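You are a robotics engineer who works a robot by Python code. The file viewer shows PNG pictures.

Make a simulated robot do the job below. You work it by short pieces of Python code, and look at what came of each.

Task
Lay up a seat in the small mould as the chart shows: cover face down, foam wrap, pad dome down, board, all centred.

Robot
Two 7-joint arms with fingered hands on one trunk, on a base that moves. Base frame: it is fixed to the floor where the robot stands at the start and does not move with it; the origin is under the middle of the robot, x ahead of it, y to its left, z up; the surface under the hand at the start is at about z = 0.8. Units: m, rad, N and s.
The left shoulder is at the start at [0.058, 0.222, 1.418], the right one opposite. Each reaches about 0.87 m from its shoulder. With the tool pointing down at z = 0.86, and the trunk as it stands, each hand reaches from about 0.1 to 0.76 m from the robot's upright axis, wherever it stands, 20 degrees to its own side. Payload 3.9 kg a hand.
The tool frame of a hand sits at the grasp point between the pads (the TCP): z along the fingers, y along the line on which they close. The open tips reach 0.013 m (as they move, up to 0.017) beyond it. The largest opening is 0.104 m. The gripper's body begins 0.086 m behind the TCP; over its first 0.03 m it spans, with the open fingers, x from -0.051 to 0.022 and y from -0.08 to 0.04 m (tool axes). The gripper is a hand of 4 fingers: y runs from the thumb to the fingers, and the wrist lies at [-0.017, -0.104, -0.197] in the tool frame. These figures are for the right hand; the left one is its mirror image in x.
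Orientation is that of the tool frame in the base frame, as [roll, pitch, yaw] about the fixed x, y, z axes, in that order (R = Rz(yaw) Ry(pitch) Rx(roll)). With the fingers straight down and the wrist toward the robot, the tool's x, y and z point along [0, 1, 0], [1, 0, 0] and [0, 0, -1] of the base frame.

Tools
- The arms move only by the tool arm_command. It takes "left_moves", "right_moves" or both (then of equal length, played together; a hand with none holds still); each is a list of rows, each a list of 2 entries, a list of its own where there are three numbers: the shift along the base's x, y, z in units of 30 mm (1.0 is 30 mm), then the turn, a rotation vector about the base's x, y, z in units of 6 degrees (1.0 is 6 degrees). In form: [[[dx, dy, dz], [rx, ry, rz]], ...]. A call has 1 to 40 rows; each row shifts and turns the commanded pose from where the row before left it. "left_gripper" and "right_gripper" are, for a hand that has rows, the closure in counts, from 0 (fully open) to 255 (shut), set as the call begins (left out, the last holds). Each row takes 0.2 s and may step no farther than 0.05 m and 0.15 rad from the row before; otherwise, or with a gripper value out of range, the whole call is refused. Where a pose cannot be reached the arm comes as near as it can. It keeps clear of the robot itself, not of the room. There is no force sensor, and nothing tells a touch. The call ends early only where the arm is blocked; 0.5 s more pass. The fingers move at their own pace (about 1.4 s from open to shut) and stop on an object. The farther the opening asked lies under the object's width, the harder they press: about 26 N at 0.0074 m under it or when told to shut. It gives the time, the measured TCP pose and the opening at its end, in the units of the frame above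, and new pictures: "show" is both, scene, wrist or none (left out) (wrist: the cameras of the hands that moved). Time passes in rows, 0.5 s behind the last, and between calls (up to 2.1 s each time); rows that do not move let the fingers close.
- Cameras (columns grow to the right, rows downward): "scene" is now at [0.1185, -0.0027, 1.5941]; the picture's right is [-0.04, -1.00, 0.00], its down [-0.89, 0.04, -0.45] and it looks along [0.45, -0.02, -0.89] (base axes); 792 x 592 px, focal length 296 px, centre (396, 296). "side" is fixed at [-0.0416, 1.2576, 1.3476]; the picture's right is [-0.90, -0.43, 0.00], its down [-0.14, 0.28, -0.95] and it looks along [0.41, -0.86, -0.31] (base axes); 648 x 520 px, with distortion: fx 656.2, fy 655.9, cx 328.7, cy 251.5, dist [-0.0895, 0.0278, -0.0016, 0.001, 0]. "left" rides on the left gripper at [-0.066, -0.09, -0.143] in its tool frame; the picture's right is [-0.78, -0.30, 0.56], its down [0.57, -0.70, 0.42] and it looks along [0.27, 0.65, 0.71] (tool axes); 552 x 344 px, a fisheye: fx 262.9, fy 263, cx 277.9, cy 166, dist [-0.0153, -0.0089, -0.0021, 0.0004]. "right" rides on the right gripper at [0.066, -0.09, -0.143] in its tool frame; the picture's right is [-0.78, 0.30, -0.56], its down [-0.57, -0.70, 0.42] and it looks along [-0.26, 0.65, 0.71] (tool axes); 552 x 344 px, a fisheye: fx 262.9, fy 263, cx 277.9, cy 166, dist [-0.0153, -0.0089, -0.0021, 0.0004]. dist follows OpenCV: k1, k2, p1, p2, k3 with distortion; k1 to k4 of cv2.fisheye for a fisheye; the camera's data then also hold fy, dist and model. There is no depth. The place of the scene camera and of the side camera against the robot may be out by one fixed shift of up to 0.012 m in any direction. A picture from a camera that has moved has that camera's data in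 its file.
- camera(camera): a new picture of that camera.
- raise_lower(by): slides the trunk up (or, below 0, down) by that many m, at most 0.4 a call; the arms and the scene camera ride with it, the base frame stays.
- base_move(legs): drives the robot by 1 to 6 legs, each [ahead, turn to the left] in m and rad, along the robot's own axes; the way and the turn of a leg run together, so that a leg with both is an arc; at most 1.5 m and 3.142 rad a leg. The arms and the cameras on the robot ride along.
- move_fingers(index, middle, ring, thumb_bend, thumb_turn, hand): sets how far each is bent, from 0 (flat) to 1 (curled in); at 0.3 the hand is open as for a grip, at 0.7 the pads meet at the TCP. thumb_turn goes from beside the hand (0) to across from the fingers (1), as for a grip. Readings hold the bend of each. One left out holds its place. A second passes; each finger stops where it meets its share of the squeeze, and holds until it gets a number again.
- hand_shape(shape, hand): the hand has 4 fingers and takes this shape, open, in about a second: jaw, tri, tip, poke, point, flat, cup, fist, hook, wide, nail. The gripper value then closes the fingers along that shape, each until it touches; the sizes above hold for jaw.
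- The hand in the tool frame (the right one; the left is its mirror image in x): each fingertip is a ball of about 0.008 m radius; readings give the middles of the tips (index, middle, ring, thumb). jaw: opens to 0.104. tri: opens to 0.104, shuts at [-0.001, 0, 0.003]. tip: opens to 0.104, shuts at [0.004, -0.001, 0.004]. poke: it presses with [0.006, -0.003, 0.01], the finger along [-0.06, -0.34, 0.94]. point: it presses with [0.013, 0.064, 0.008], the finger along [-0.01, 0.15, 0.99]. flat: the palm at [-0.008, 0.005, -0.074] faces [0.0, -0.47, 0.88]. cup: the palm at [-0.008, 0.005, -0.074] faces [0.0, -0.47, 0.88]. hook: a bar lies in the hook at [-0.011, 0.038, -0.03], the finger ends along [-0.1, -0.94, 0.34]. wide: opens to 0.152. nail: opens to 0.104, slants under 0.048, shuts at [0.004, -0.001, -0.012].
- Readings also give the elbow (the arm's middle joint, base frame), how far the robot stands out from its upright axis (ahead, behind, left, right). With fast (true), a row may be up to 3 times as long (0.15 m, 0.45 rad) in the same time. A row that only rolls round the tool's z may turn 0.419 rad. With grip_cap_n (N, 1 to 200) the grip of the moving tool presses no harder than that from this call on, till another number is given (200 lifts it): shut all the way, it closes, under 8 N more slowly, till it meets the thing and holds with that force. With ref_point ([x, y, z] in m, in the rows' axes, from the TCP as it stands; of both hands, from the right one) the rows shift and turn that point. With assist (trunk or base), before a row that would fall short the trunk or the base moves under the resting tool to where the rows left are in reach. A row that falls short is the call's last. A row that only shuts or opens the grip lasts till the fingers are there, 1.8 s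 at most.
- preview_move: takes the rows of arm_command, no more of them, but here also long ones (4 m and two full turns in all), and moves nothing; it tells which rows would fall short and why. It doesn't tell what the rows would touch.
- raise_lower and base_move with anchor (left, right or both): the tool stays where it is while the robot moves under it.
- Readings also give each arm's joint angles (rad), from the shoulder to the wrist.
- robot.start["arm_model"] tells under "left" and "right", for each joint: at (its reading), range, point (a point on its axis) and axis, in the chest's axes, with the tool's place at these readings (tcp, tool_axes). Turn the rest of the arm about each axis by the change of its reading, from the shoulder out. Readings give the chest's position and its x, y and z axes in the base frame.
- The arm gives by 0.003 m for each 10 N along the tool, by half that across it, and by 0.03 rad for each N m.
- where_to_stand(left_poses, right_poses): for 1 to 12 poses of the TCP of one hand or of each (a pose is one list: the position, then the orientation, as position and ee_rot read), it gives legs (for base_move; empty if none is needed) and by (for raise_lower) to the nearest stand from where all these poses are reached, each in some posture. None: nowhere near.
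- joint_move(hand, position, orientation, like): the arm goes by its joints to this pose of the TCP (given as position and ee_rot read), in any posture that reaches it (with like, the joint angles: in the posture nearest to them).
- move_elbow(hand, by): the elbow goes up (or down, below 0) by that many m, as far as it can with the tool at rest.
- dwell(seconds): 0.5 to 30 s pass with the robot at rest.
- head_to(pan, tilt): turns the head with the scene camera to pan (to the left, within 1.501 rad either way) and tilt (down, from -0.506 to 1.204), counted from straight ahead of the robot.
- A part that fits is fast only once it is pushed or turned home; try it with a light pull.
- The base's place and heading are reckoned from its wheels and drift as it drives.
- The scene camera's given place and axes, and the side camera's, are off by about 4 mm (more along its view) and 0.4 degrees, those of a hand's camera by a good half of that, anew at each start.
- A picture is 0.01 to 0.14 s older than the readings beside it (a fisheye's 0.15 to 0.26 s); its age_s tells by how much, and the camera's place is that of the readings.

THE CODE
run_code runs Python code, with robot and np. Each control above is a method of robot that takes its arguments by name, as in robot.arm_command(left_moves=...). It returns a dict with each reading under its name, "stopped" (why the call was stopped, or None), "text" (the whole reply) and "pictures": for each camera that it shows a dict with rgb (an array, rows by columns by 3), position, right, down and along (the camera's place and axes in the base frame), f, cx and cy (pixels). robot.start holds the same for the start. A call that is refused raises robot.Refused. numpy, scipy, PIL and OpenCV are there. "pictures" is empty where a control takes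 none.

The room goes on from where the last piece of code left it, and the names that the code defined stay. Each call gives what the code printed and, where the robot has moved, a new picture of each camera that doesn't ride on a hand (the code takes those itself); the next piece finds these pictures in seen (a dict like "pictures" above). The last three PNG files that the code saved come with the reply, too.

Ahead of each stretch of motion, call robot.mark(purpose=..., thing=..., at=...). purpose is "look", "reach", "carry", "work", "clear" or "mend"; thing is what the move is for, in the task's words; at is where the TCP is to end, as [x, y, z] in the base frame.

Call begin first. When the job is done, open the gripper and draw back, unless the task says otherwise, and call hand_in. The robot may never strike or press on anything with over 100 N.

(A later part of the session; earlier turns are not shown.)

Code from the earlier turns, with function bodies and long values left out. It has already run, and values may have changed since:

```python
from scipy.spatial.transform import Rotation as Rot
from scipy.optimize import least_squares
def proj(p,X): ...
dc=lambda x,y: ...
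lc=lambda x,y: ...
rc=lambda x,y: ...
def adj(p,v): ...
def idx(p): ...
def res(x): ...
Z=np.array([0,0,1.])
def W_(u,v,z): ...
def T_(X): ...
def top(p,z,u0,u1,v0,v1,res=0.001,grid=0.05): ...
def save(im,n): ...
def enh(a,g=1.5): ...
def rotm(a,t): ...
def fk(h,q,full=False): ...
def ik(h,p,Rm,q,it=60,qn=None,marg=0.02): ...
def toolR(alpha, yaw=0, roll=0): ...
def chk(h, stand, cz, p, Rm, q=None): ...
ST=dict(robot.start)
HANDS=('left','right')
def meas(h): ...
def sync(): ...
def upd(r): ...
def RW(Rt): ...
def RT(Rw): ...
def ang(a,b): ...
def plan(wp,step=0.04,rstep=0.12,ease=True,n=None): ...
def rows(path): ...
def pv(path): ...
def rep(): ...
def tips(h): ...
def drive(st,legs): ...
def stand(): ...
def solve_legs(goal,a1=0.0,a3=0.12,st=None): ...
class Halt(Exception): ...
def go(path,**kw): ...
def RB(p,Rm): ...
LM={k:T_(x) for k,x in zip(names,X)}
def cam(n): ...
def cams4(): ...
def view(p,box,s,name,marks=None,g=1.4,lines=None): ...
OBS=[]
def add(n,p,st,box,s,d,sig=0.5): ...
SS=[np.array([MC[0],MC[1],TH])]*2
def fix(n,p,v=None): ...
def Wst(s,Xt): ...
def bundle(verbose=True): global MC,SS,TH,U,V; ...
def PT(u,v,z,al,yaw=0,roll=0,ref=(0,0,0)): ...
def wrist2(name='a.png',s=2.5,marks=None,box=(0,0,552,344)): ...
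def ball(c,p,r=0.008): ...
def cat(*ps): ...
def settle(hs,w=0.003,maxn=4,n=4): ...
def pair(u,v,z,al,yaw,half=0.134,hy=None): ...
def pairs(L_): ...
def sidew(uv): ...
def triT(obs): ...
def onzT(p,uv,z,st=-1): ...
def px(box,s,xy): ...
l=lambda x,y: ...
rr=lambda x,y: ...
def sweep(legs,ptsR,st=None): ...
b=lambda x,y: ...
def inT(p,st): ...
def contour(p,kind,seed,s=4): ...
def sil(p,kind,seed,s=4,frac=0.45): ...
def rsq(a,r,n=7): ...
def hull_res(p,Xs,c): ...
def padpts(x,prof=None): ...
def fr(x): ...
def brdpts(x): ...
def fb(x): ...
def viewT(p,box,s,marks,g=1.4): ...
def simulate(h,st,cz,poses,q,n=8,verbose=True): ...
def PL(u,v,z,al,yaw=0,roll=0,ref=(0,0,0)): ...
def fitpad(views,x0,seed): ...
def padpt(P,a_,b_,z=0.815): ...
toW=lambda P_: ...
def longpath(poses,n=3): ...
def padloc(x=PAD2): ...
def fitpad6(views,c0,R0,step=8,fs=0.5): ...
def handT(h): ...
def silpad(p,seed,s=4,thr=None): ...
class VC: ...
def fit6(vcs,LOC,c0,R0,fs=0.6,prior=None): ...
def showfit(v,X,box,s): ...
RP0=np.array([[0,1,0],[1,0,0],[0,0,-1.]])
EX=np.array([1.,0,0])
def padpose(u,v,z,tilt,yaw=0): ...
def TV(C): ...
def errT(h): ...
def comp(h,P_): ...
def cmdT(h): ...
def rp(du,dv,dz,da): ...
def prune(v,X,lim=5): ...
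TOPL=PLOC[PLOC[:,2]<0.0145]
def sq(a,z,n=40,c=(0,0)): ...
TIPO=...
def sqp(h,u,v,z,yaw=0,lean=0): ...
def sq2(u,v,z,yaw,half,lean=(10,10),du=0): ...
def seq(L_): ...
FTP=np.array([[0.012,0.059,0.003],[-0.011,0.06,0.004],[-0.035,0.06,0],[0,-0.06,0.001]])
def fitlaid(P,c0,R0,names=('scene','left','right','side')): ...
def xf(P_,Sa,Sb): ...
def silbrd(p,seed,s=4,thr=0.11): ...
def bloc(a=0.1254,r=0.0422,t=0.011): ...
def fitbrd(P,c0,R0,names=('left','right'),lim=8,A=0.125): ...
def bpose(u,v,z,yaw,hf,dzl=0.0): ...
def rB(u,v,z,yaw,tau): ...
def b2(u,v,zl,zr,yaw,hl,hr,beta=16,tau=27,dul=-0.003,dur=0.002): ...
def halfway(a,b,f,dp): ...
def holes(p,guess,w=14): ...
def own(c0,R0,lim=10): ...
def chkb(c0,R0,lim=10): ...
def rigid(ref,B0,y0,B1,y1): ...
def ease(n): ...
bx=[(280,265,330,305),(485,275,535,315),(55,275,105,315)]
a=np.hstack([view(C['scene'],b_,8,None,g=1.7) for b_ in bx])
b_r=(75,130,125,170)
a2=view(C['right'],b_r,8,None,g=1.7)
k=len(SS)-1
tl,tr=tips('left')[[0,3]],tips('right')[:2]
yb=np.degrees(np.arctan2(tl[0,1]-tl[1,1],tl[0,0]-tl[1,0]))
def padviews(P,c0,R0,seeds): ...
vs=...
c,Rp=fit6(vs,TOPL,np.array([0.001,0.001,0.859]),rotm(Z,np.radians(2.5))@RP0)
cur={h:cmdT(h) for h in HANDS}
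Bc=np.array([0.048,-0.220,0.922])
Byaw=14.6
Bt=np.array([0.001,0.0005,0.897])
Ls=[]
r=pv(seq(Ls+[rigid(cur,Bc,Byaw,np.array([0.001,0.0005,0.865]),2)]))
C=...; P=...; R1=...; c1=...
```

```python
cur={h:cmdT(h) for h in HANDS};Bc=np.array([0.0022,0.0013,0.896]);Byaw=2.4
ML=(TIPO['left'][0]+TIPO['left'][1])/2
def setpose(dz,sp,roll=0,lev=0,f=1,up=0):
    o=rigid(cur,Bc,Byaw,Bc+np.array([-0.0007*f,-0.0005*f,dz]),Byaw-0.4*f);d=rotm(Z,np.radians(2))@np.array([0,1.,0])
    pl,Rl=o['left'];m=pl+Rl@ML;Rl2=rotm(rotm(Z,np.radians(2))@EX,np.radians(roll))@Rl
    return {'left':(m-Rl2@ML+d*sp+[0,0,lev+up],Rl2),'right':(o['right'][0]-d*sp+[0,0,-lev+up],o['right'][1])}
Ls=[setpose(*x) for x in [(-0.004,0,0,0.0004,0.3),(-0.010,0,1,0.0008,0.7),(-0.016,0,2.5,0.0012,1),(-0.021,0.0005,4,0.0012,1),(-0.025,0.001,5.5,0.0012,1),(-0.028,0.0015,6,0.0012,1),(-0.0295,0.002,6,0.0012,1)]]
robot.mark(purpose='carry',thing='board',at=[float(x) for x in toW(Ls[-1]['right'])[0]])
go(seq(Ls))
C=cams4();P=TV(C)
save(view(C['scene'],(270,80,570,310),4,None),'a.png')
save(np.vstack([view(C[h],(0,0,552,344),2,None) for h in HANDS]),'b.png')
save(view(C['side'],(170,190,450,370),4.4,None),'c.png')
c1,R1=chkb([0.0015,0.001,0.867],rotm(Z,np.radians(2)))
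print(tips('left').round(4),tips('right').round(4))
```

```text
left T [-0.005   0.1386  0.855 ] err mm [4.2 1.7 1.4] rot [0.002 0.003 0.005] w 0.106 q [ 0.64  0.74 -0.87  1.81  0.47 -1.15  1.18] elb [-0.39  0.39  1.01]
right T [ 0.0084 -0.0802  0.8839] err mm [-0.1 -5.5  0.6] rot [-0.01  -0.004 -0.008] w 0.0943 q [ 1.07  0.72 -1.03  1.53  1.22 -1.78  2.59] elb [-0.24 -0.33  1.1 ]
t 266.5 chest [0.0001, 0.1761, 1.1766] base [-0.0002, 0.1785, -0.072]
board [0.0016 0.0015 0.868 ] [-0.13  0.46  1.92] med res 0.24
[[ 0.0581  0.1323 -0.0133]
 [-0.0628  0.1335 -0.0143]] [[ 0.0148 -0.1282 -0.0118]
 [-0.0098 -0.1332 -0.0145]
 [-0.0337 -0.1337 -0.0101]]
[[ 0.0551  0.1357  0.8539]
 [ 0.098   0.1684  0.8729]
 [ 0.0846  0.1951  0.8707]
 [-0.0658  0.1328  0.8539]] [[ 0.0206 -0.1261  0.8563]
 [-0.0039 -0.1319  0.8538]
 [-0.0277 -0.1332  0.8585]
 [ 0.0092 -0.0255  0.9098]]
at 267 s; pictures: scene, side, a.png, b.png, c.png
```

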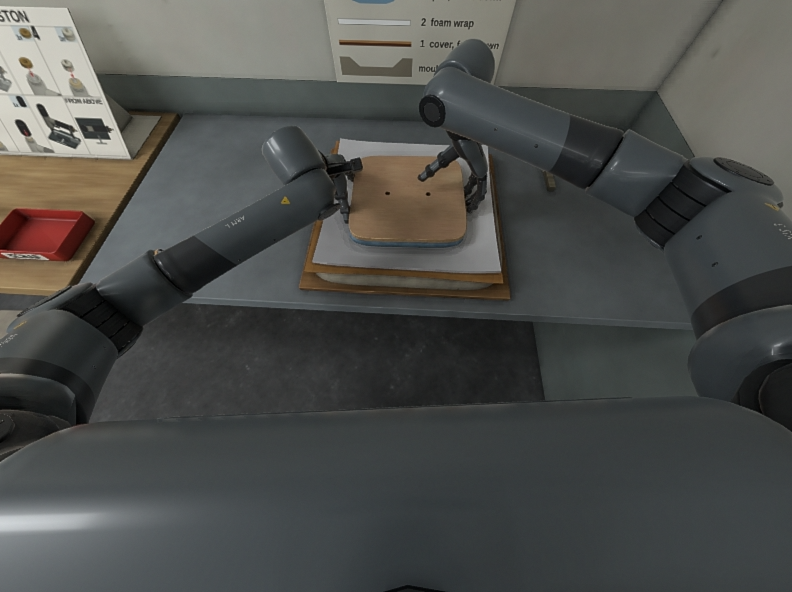

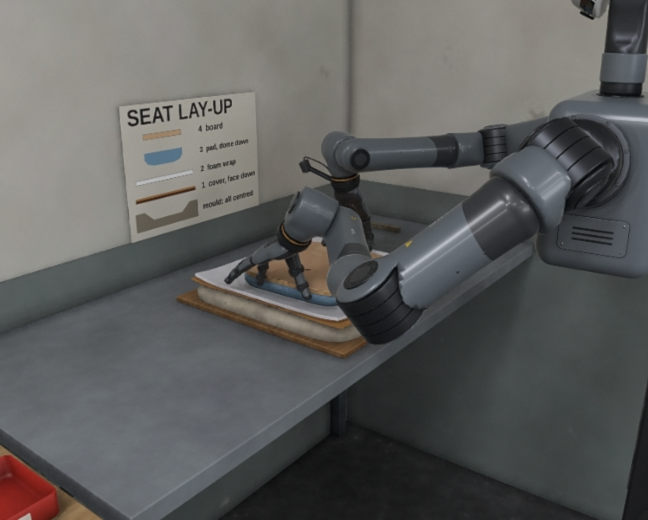

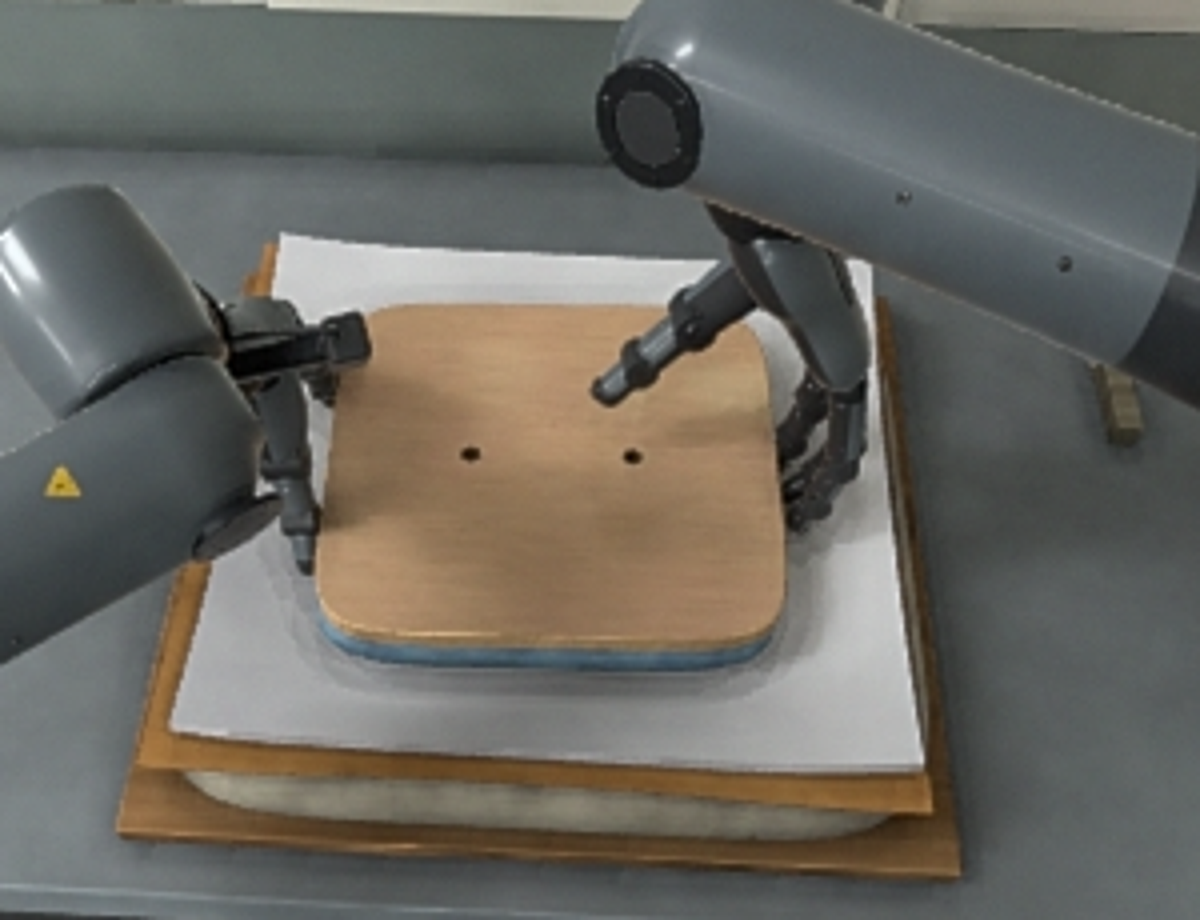

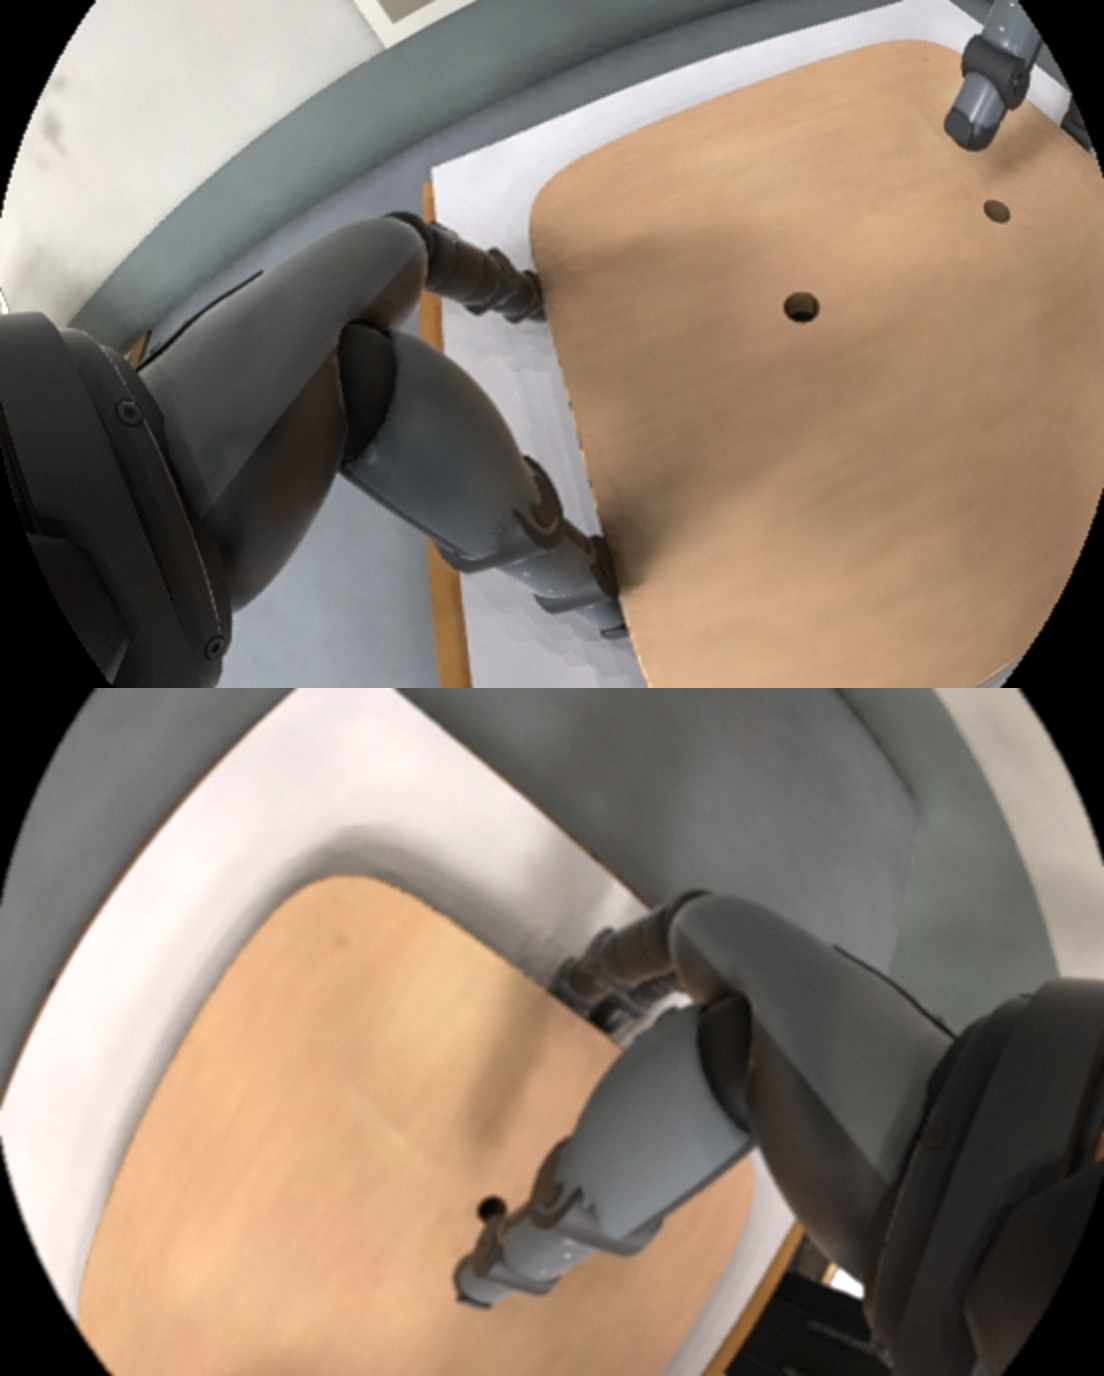

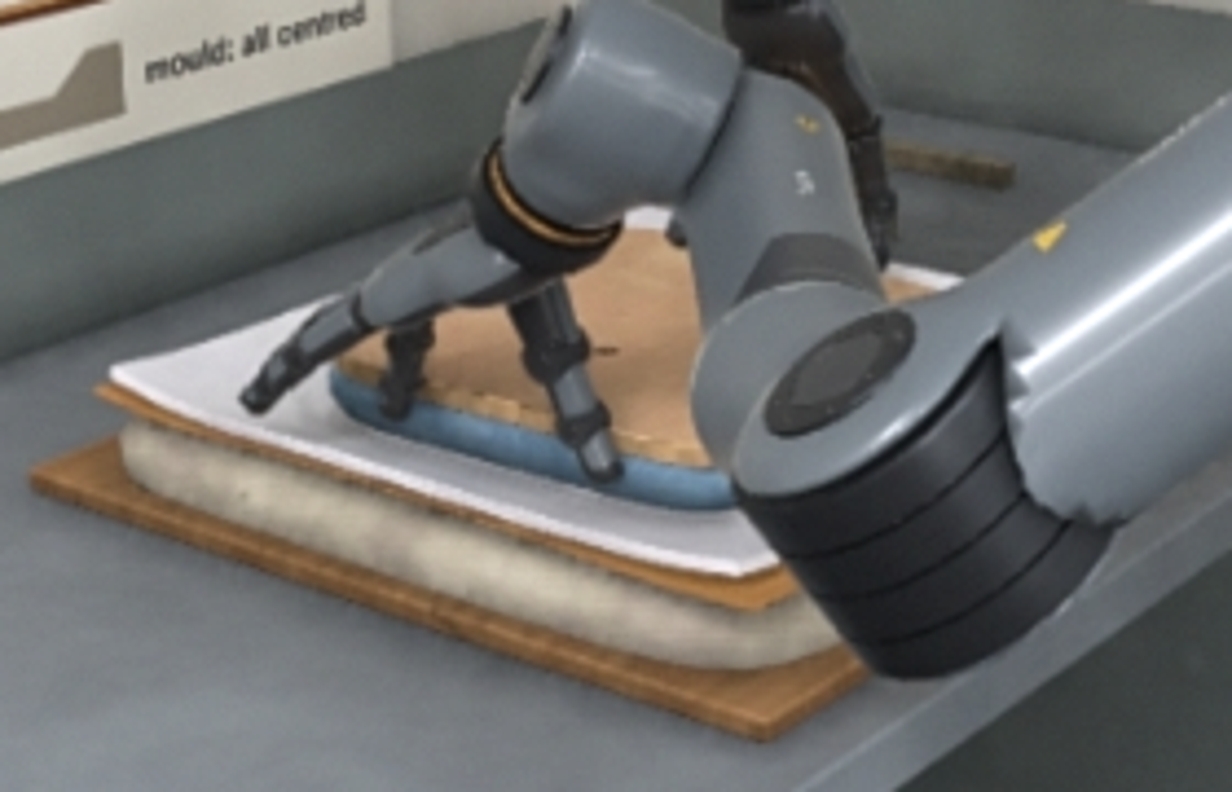

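```python
Ls=[setpose(-0.0295,sp,6,0.0012,1,up) for sp,up in [(0.0045,0),(0.008,0),(0.012,0.0005),(0.017,0.003),(0.022,0.010),(0.028,0.024)]]
e=Ls[-1]
endL=PL(-0.12,0.30,1.0,80,-5);endR=(np.array([-0.10,-0.26,1.02]),Rot.from_rotvec(Rot.from_matrix(toolR(80,10)@e['right'][1].T).as_rotvec()*0.55).as_matrix()@e['right'][1])
n=8
for f in np.linspace(0,1,n+1)[1:]:
    g=1-(1-f)**1.5;s_=f*f*(3-2*f)*0.7+0.3*f;o={}
    for h,en in (('left',endL),('right',endR)):
        p0,R0_=e[h];d=en[0]-p0
        o[h]=(p0+d*np.array([s_,s_,g]),Rot.from_rotvec(Rot.from_matrix(en[1]@R0_.T).as_rotvec()*(0.5*s_+0.5*f)).as_matrix()@R0_)
    Ls.append(o)
pa=seq(Ls);r=pv(pa)
print([ (FTP@x['right'][1].T+x['right'][0])[:,2].min().round(3) for x in Ls])
if 'every row is in reach' in r['text']:
    robot.mark(purpose='clear',thing='board',at=[float(x) for x in pa['right'][-1][0]])
    go(pa);print(ST['stands out'])
    C=cams4();P=TV(C)
    save(view(C['scene'],(270,110,550,320),4.4,None),'a.png')
    save(np.vstack([view(C[h],(0,0,552,344),2,None) for h in HANDS]),'b.png')
    save(view(C['side'],(170,190,470,370),4.2,None),'c.png')
```

```text
14 rows: every row is in reach
left fingertips at the last pose, as now bent (base frame): [[0.598, 0.369, 1.008], [0.645, 0.381, 1.039], [0.643, 0.41, 1.041], [0.487, 0.414, 0.989]]
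right fingertips at the last pose, as now bent (base frame): [[0.511, -0.186, 1.01], [0.5, -0.208, 1.007], [0.482, -0.224, 1.007], [0.421, -0.118, 1.026]]
[np.float64(0.853), np.float64(0.853), np.float64(0.854), np.float64(0.856), np.float64(0.863), np.float64(0.877), np.float64(0.898), np.float64(0.919), np.float64(0.938), np.float64(0.957), np.float64(0.974), np.float64(0.988), np.float64(1.0), np.float64(1.007)]
left T [-0.1155  0.2986  1.0011] err mm [ 4.5 -1.4  1.1] rot [-0.001 -0.005  0.004] w 0.1057 q [ 0.1   1.52 -0.22  2.39  0.82 -0.91  0.91] elb [-0.56  0.51  1.17]
right T [-0.1018 -0.2623  1.018 ] err mm [-1.8 -2.3 -2. ] rot [-0.001 -0.005  0.003] w 0.0957 q [ 0.73  1.82 -0.74  2.47  1.17 -1.3   1.78] elb [-0.44 -0.5   1.26]
t 272.6 chest [-0.0013, 0.1758, 1.1802] base [-0.0002, 0.1785, -0.072]
[0.64, 0.238, 0.58, 0.576]
at 273 s; pictures: scene, side, a.png, b.png, c.png
```

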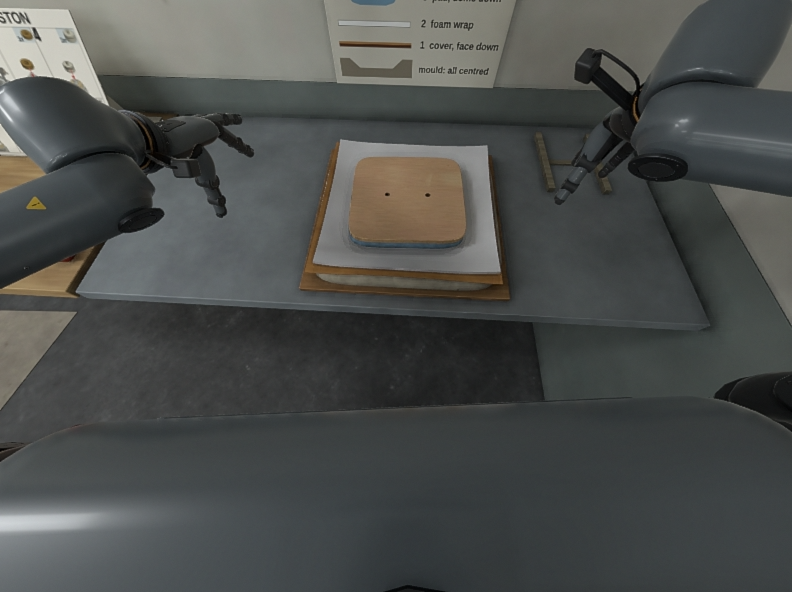

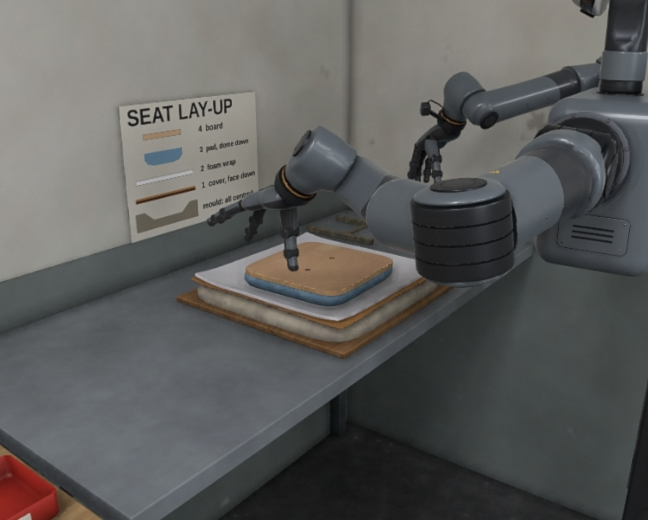

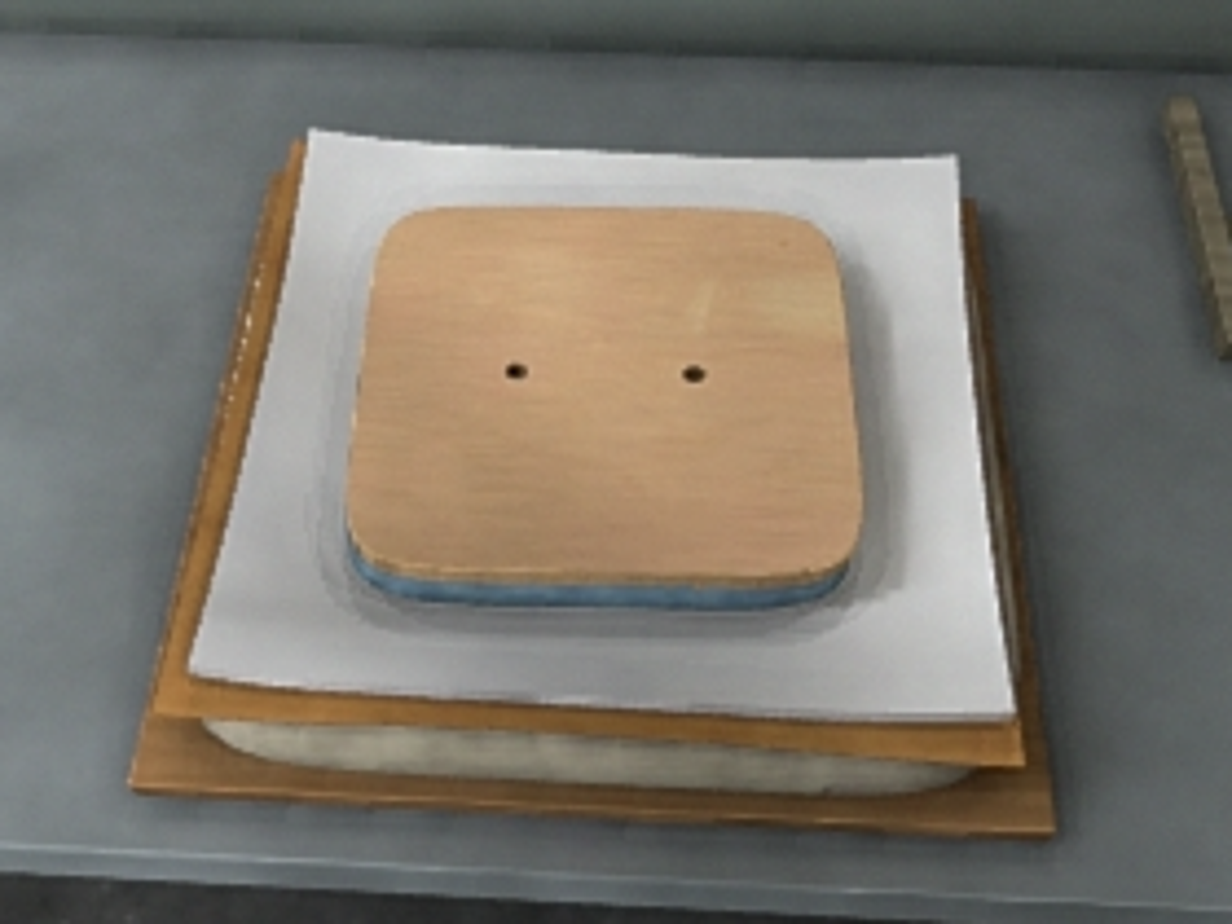

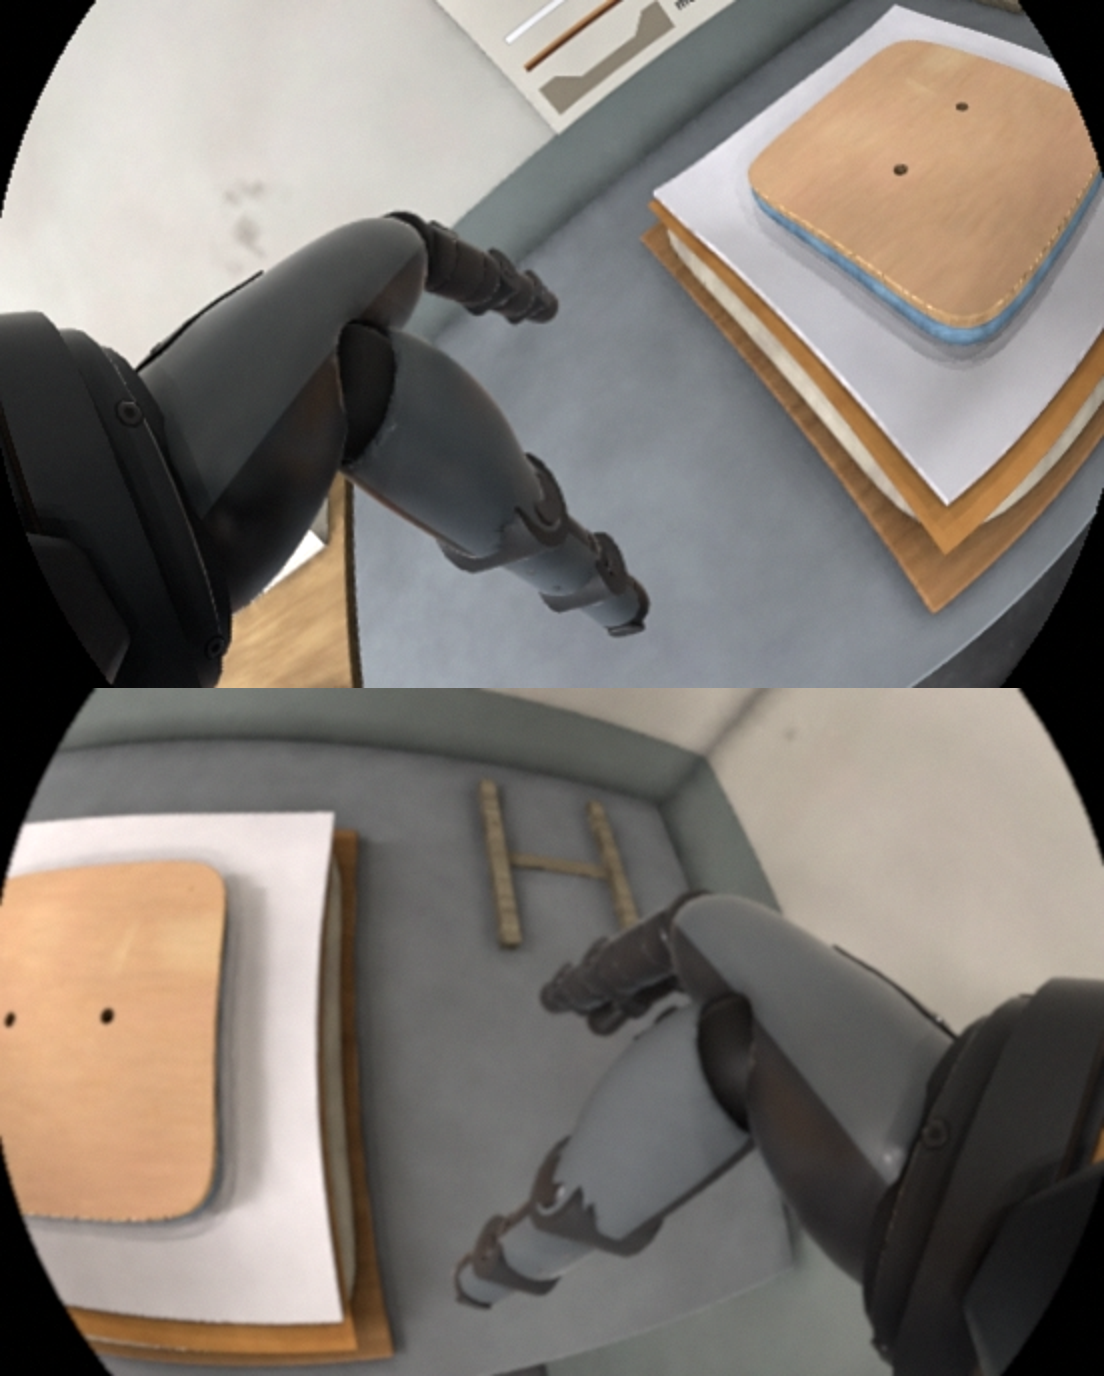

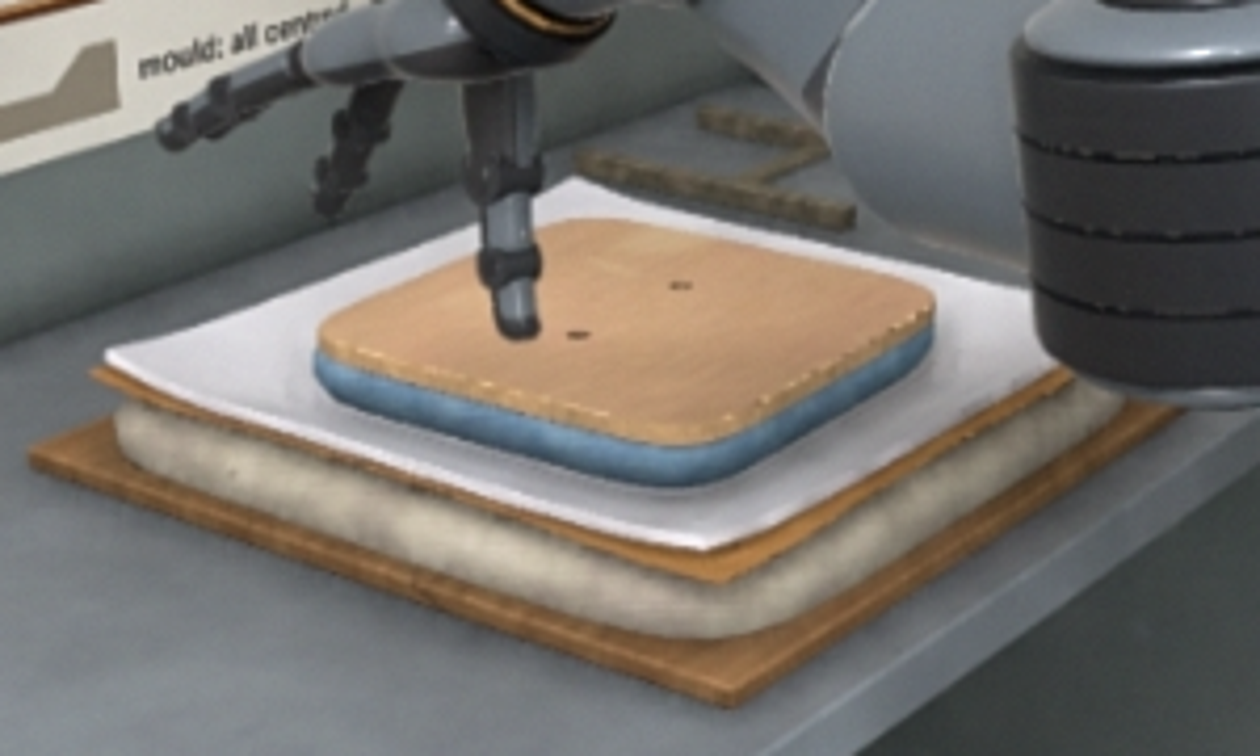

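```python
VB={'scene':((270,110),4.4),'left':((0,0),2),'right':((0,0),2),'side':((170,190),4.2)}
D={'wrap FL':{'scene':(310,128),'left':(654,193),'side':(104,350)},'wrap FR':{'scene':(957,155),'left':(896,5),'right':(334,124),'side':(576,177)},
'wrap NL':{'scene':(188,668),'left':(947,502),'side':(705,543)},'wrap NR':{'scene':(1014,715),'right':(342,633)},
'cover NL':{'scene':(153,713),'left':(945,552),'side':(724,580)},'cover NR':{'scene':(1025,763),'right':(356,661)},'cover FL':{'scene':(295,139),'left':(649,205),'side':(90,373)},
'h1':{'scene':(516,371),'left':(900.5,169.5),'right':(10,332),'side':(578,334)},'h2':{'scene':(693,374),'left':(962,106.5),'right':(107.5,328),'side':(681,286)},
'base NL':{'scene':(131,787),'left':(934,612),'side':(733,692)},'base NR':{'scene':(1054,831),'right':(393,667)},'base FL':{'left':(641,238),'side':(29,453),'scene':(276,173)},'base FR':{'right':(358,143),'scene':(975,200)}}
Q={}
for kk,d in D.items():
    ob=[(P[n],np.array(VB[n][0])+np.array(xy)/VB[n][1]-0.5) for n,xy in d.items()]
    so=least_squares(lambda X:np.concatenate([proj(p_,X)[0]-uv for p_,uv in ob]),[0,0,0.85]);Q[kk]=so.x;print(kk,so.x.round(4),abs(so.fun).max().round(1))
m=np.mean([Q['base '+s] for s in('NL','NR','FL','FR')],0);print('mould',m.round(4))
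print('wrap',(np.mean([Q['wrap '+s] for s in('NL','NR','FL','FR')],0)-m)[:2].round(4))
print('cover',((Q['cover NR']+Q['cover FL'])/2-m)[:2].round(4))
print('board',((Q['h1']+Q['h2'])/2-m)[:2].round(4),np.degrees(np.arctan2(Q['h2'][0]-Q['h1'][0],Q['h1'][1]-Q['h2'][1])).round(1))
print(ST['left_bend'],ST['right_bend'],ST['left_grip_width'],ST['right_grip_width'])
C2=cams4()
print('change in side view',np.abs(C2['side']['rgb'].astype(float)-C['side']['rgb'])[230:360,180:450].mean().round(2))
save(view(C2['side'],(110,80,280,250),6,None),'a.png')
```

```text
wrap FL [0.1956 0.1846 0.8572] 0.6
wrap FR [ 0.1928 -0.1923  0.8575] 0.8
wrap NL [-0.1785  0.1871  0.8546] 0.9
wrap NR [-0.1852 -0.1882  0.8581] 0.4
cover NL [-0.198   0.2014  0.8477] 1.3
cover NR [-0.2049 -0.1935  0.8502] 0.3
cover FL [0.1961 0.1952 0.849 ] 0.6
h1 [-0.0026  0.0493  0.87  ] 1.3
h2 [ 0.0007 -0.041   0.8696] 1.3
base NL [-0.2174  0.2195  0.809 ] 0.6
base NR [-0.2193 -0.2181  0.8131] 0.8
base FL [0.2199 0.2193 0.8077] 1.0
base FR [ 0.2205 -0.219   0.8079] 0.2
mould [0.0009 0.0004 0.8094]
wrap [ 0.0053 -0.0026]
cover [-0.0053  0.0004]
board [-0.0018  0.0037] 2.1
[0.3, 0.0, 0.0, 0.32, 0.98] [0.33, 0.3, 0.3, 0.35, 0.98] 0.1057 0.0957
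change in side view 0.91
at 276 s; pictures: a.png
```

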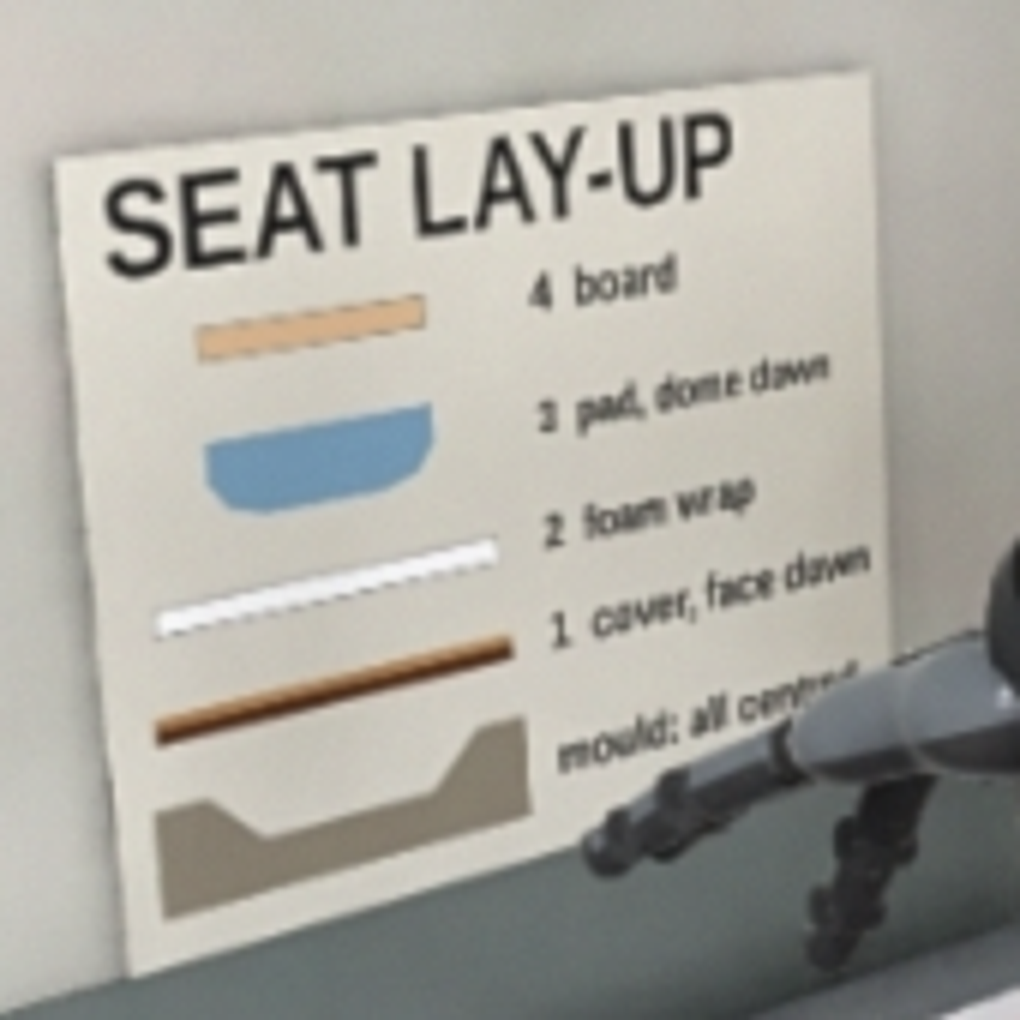

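Request:
hand_in()

```text
Handed in.
```

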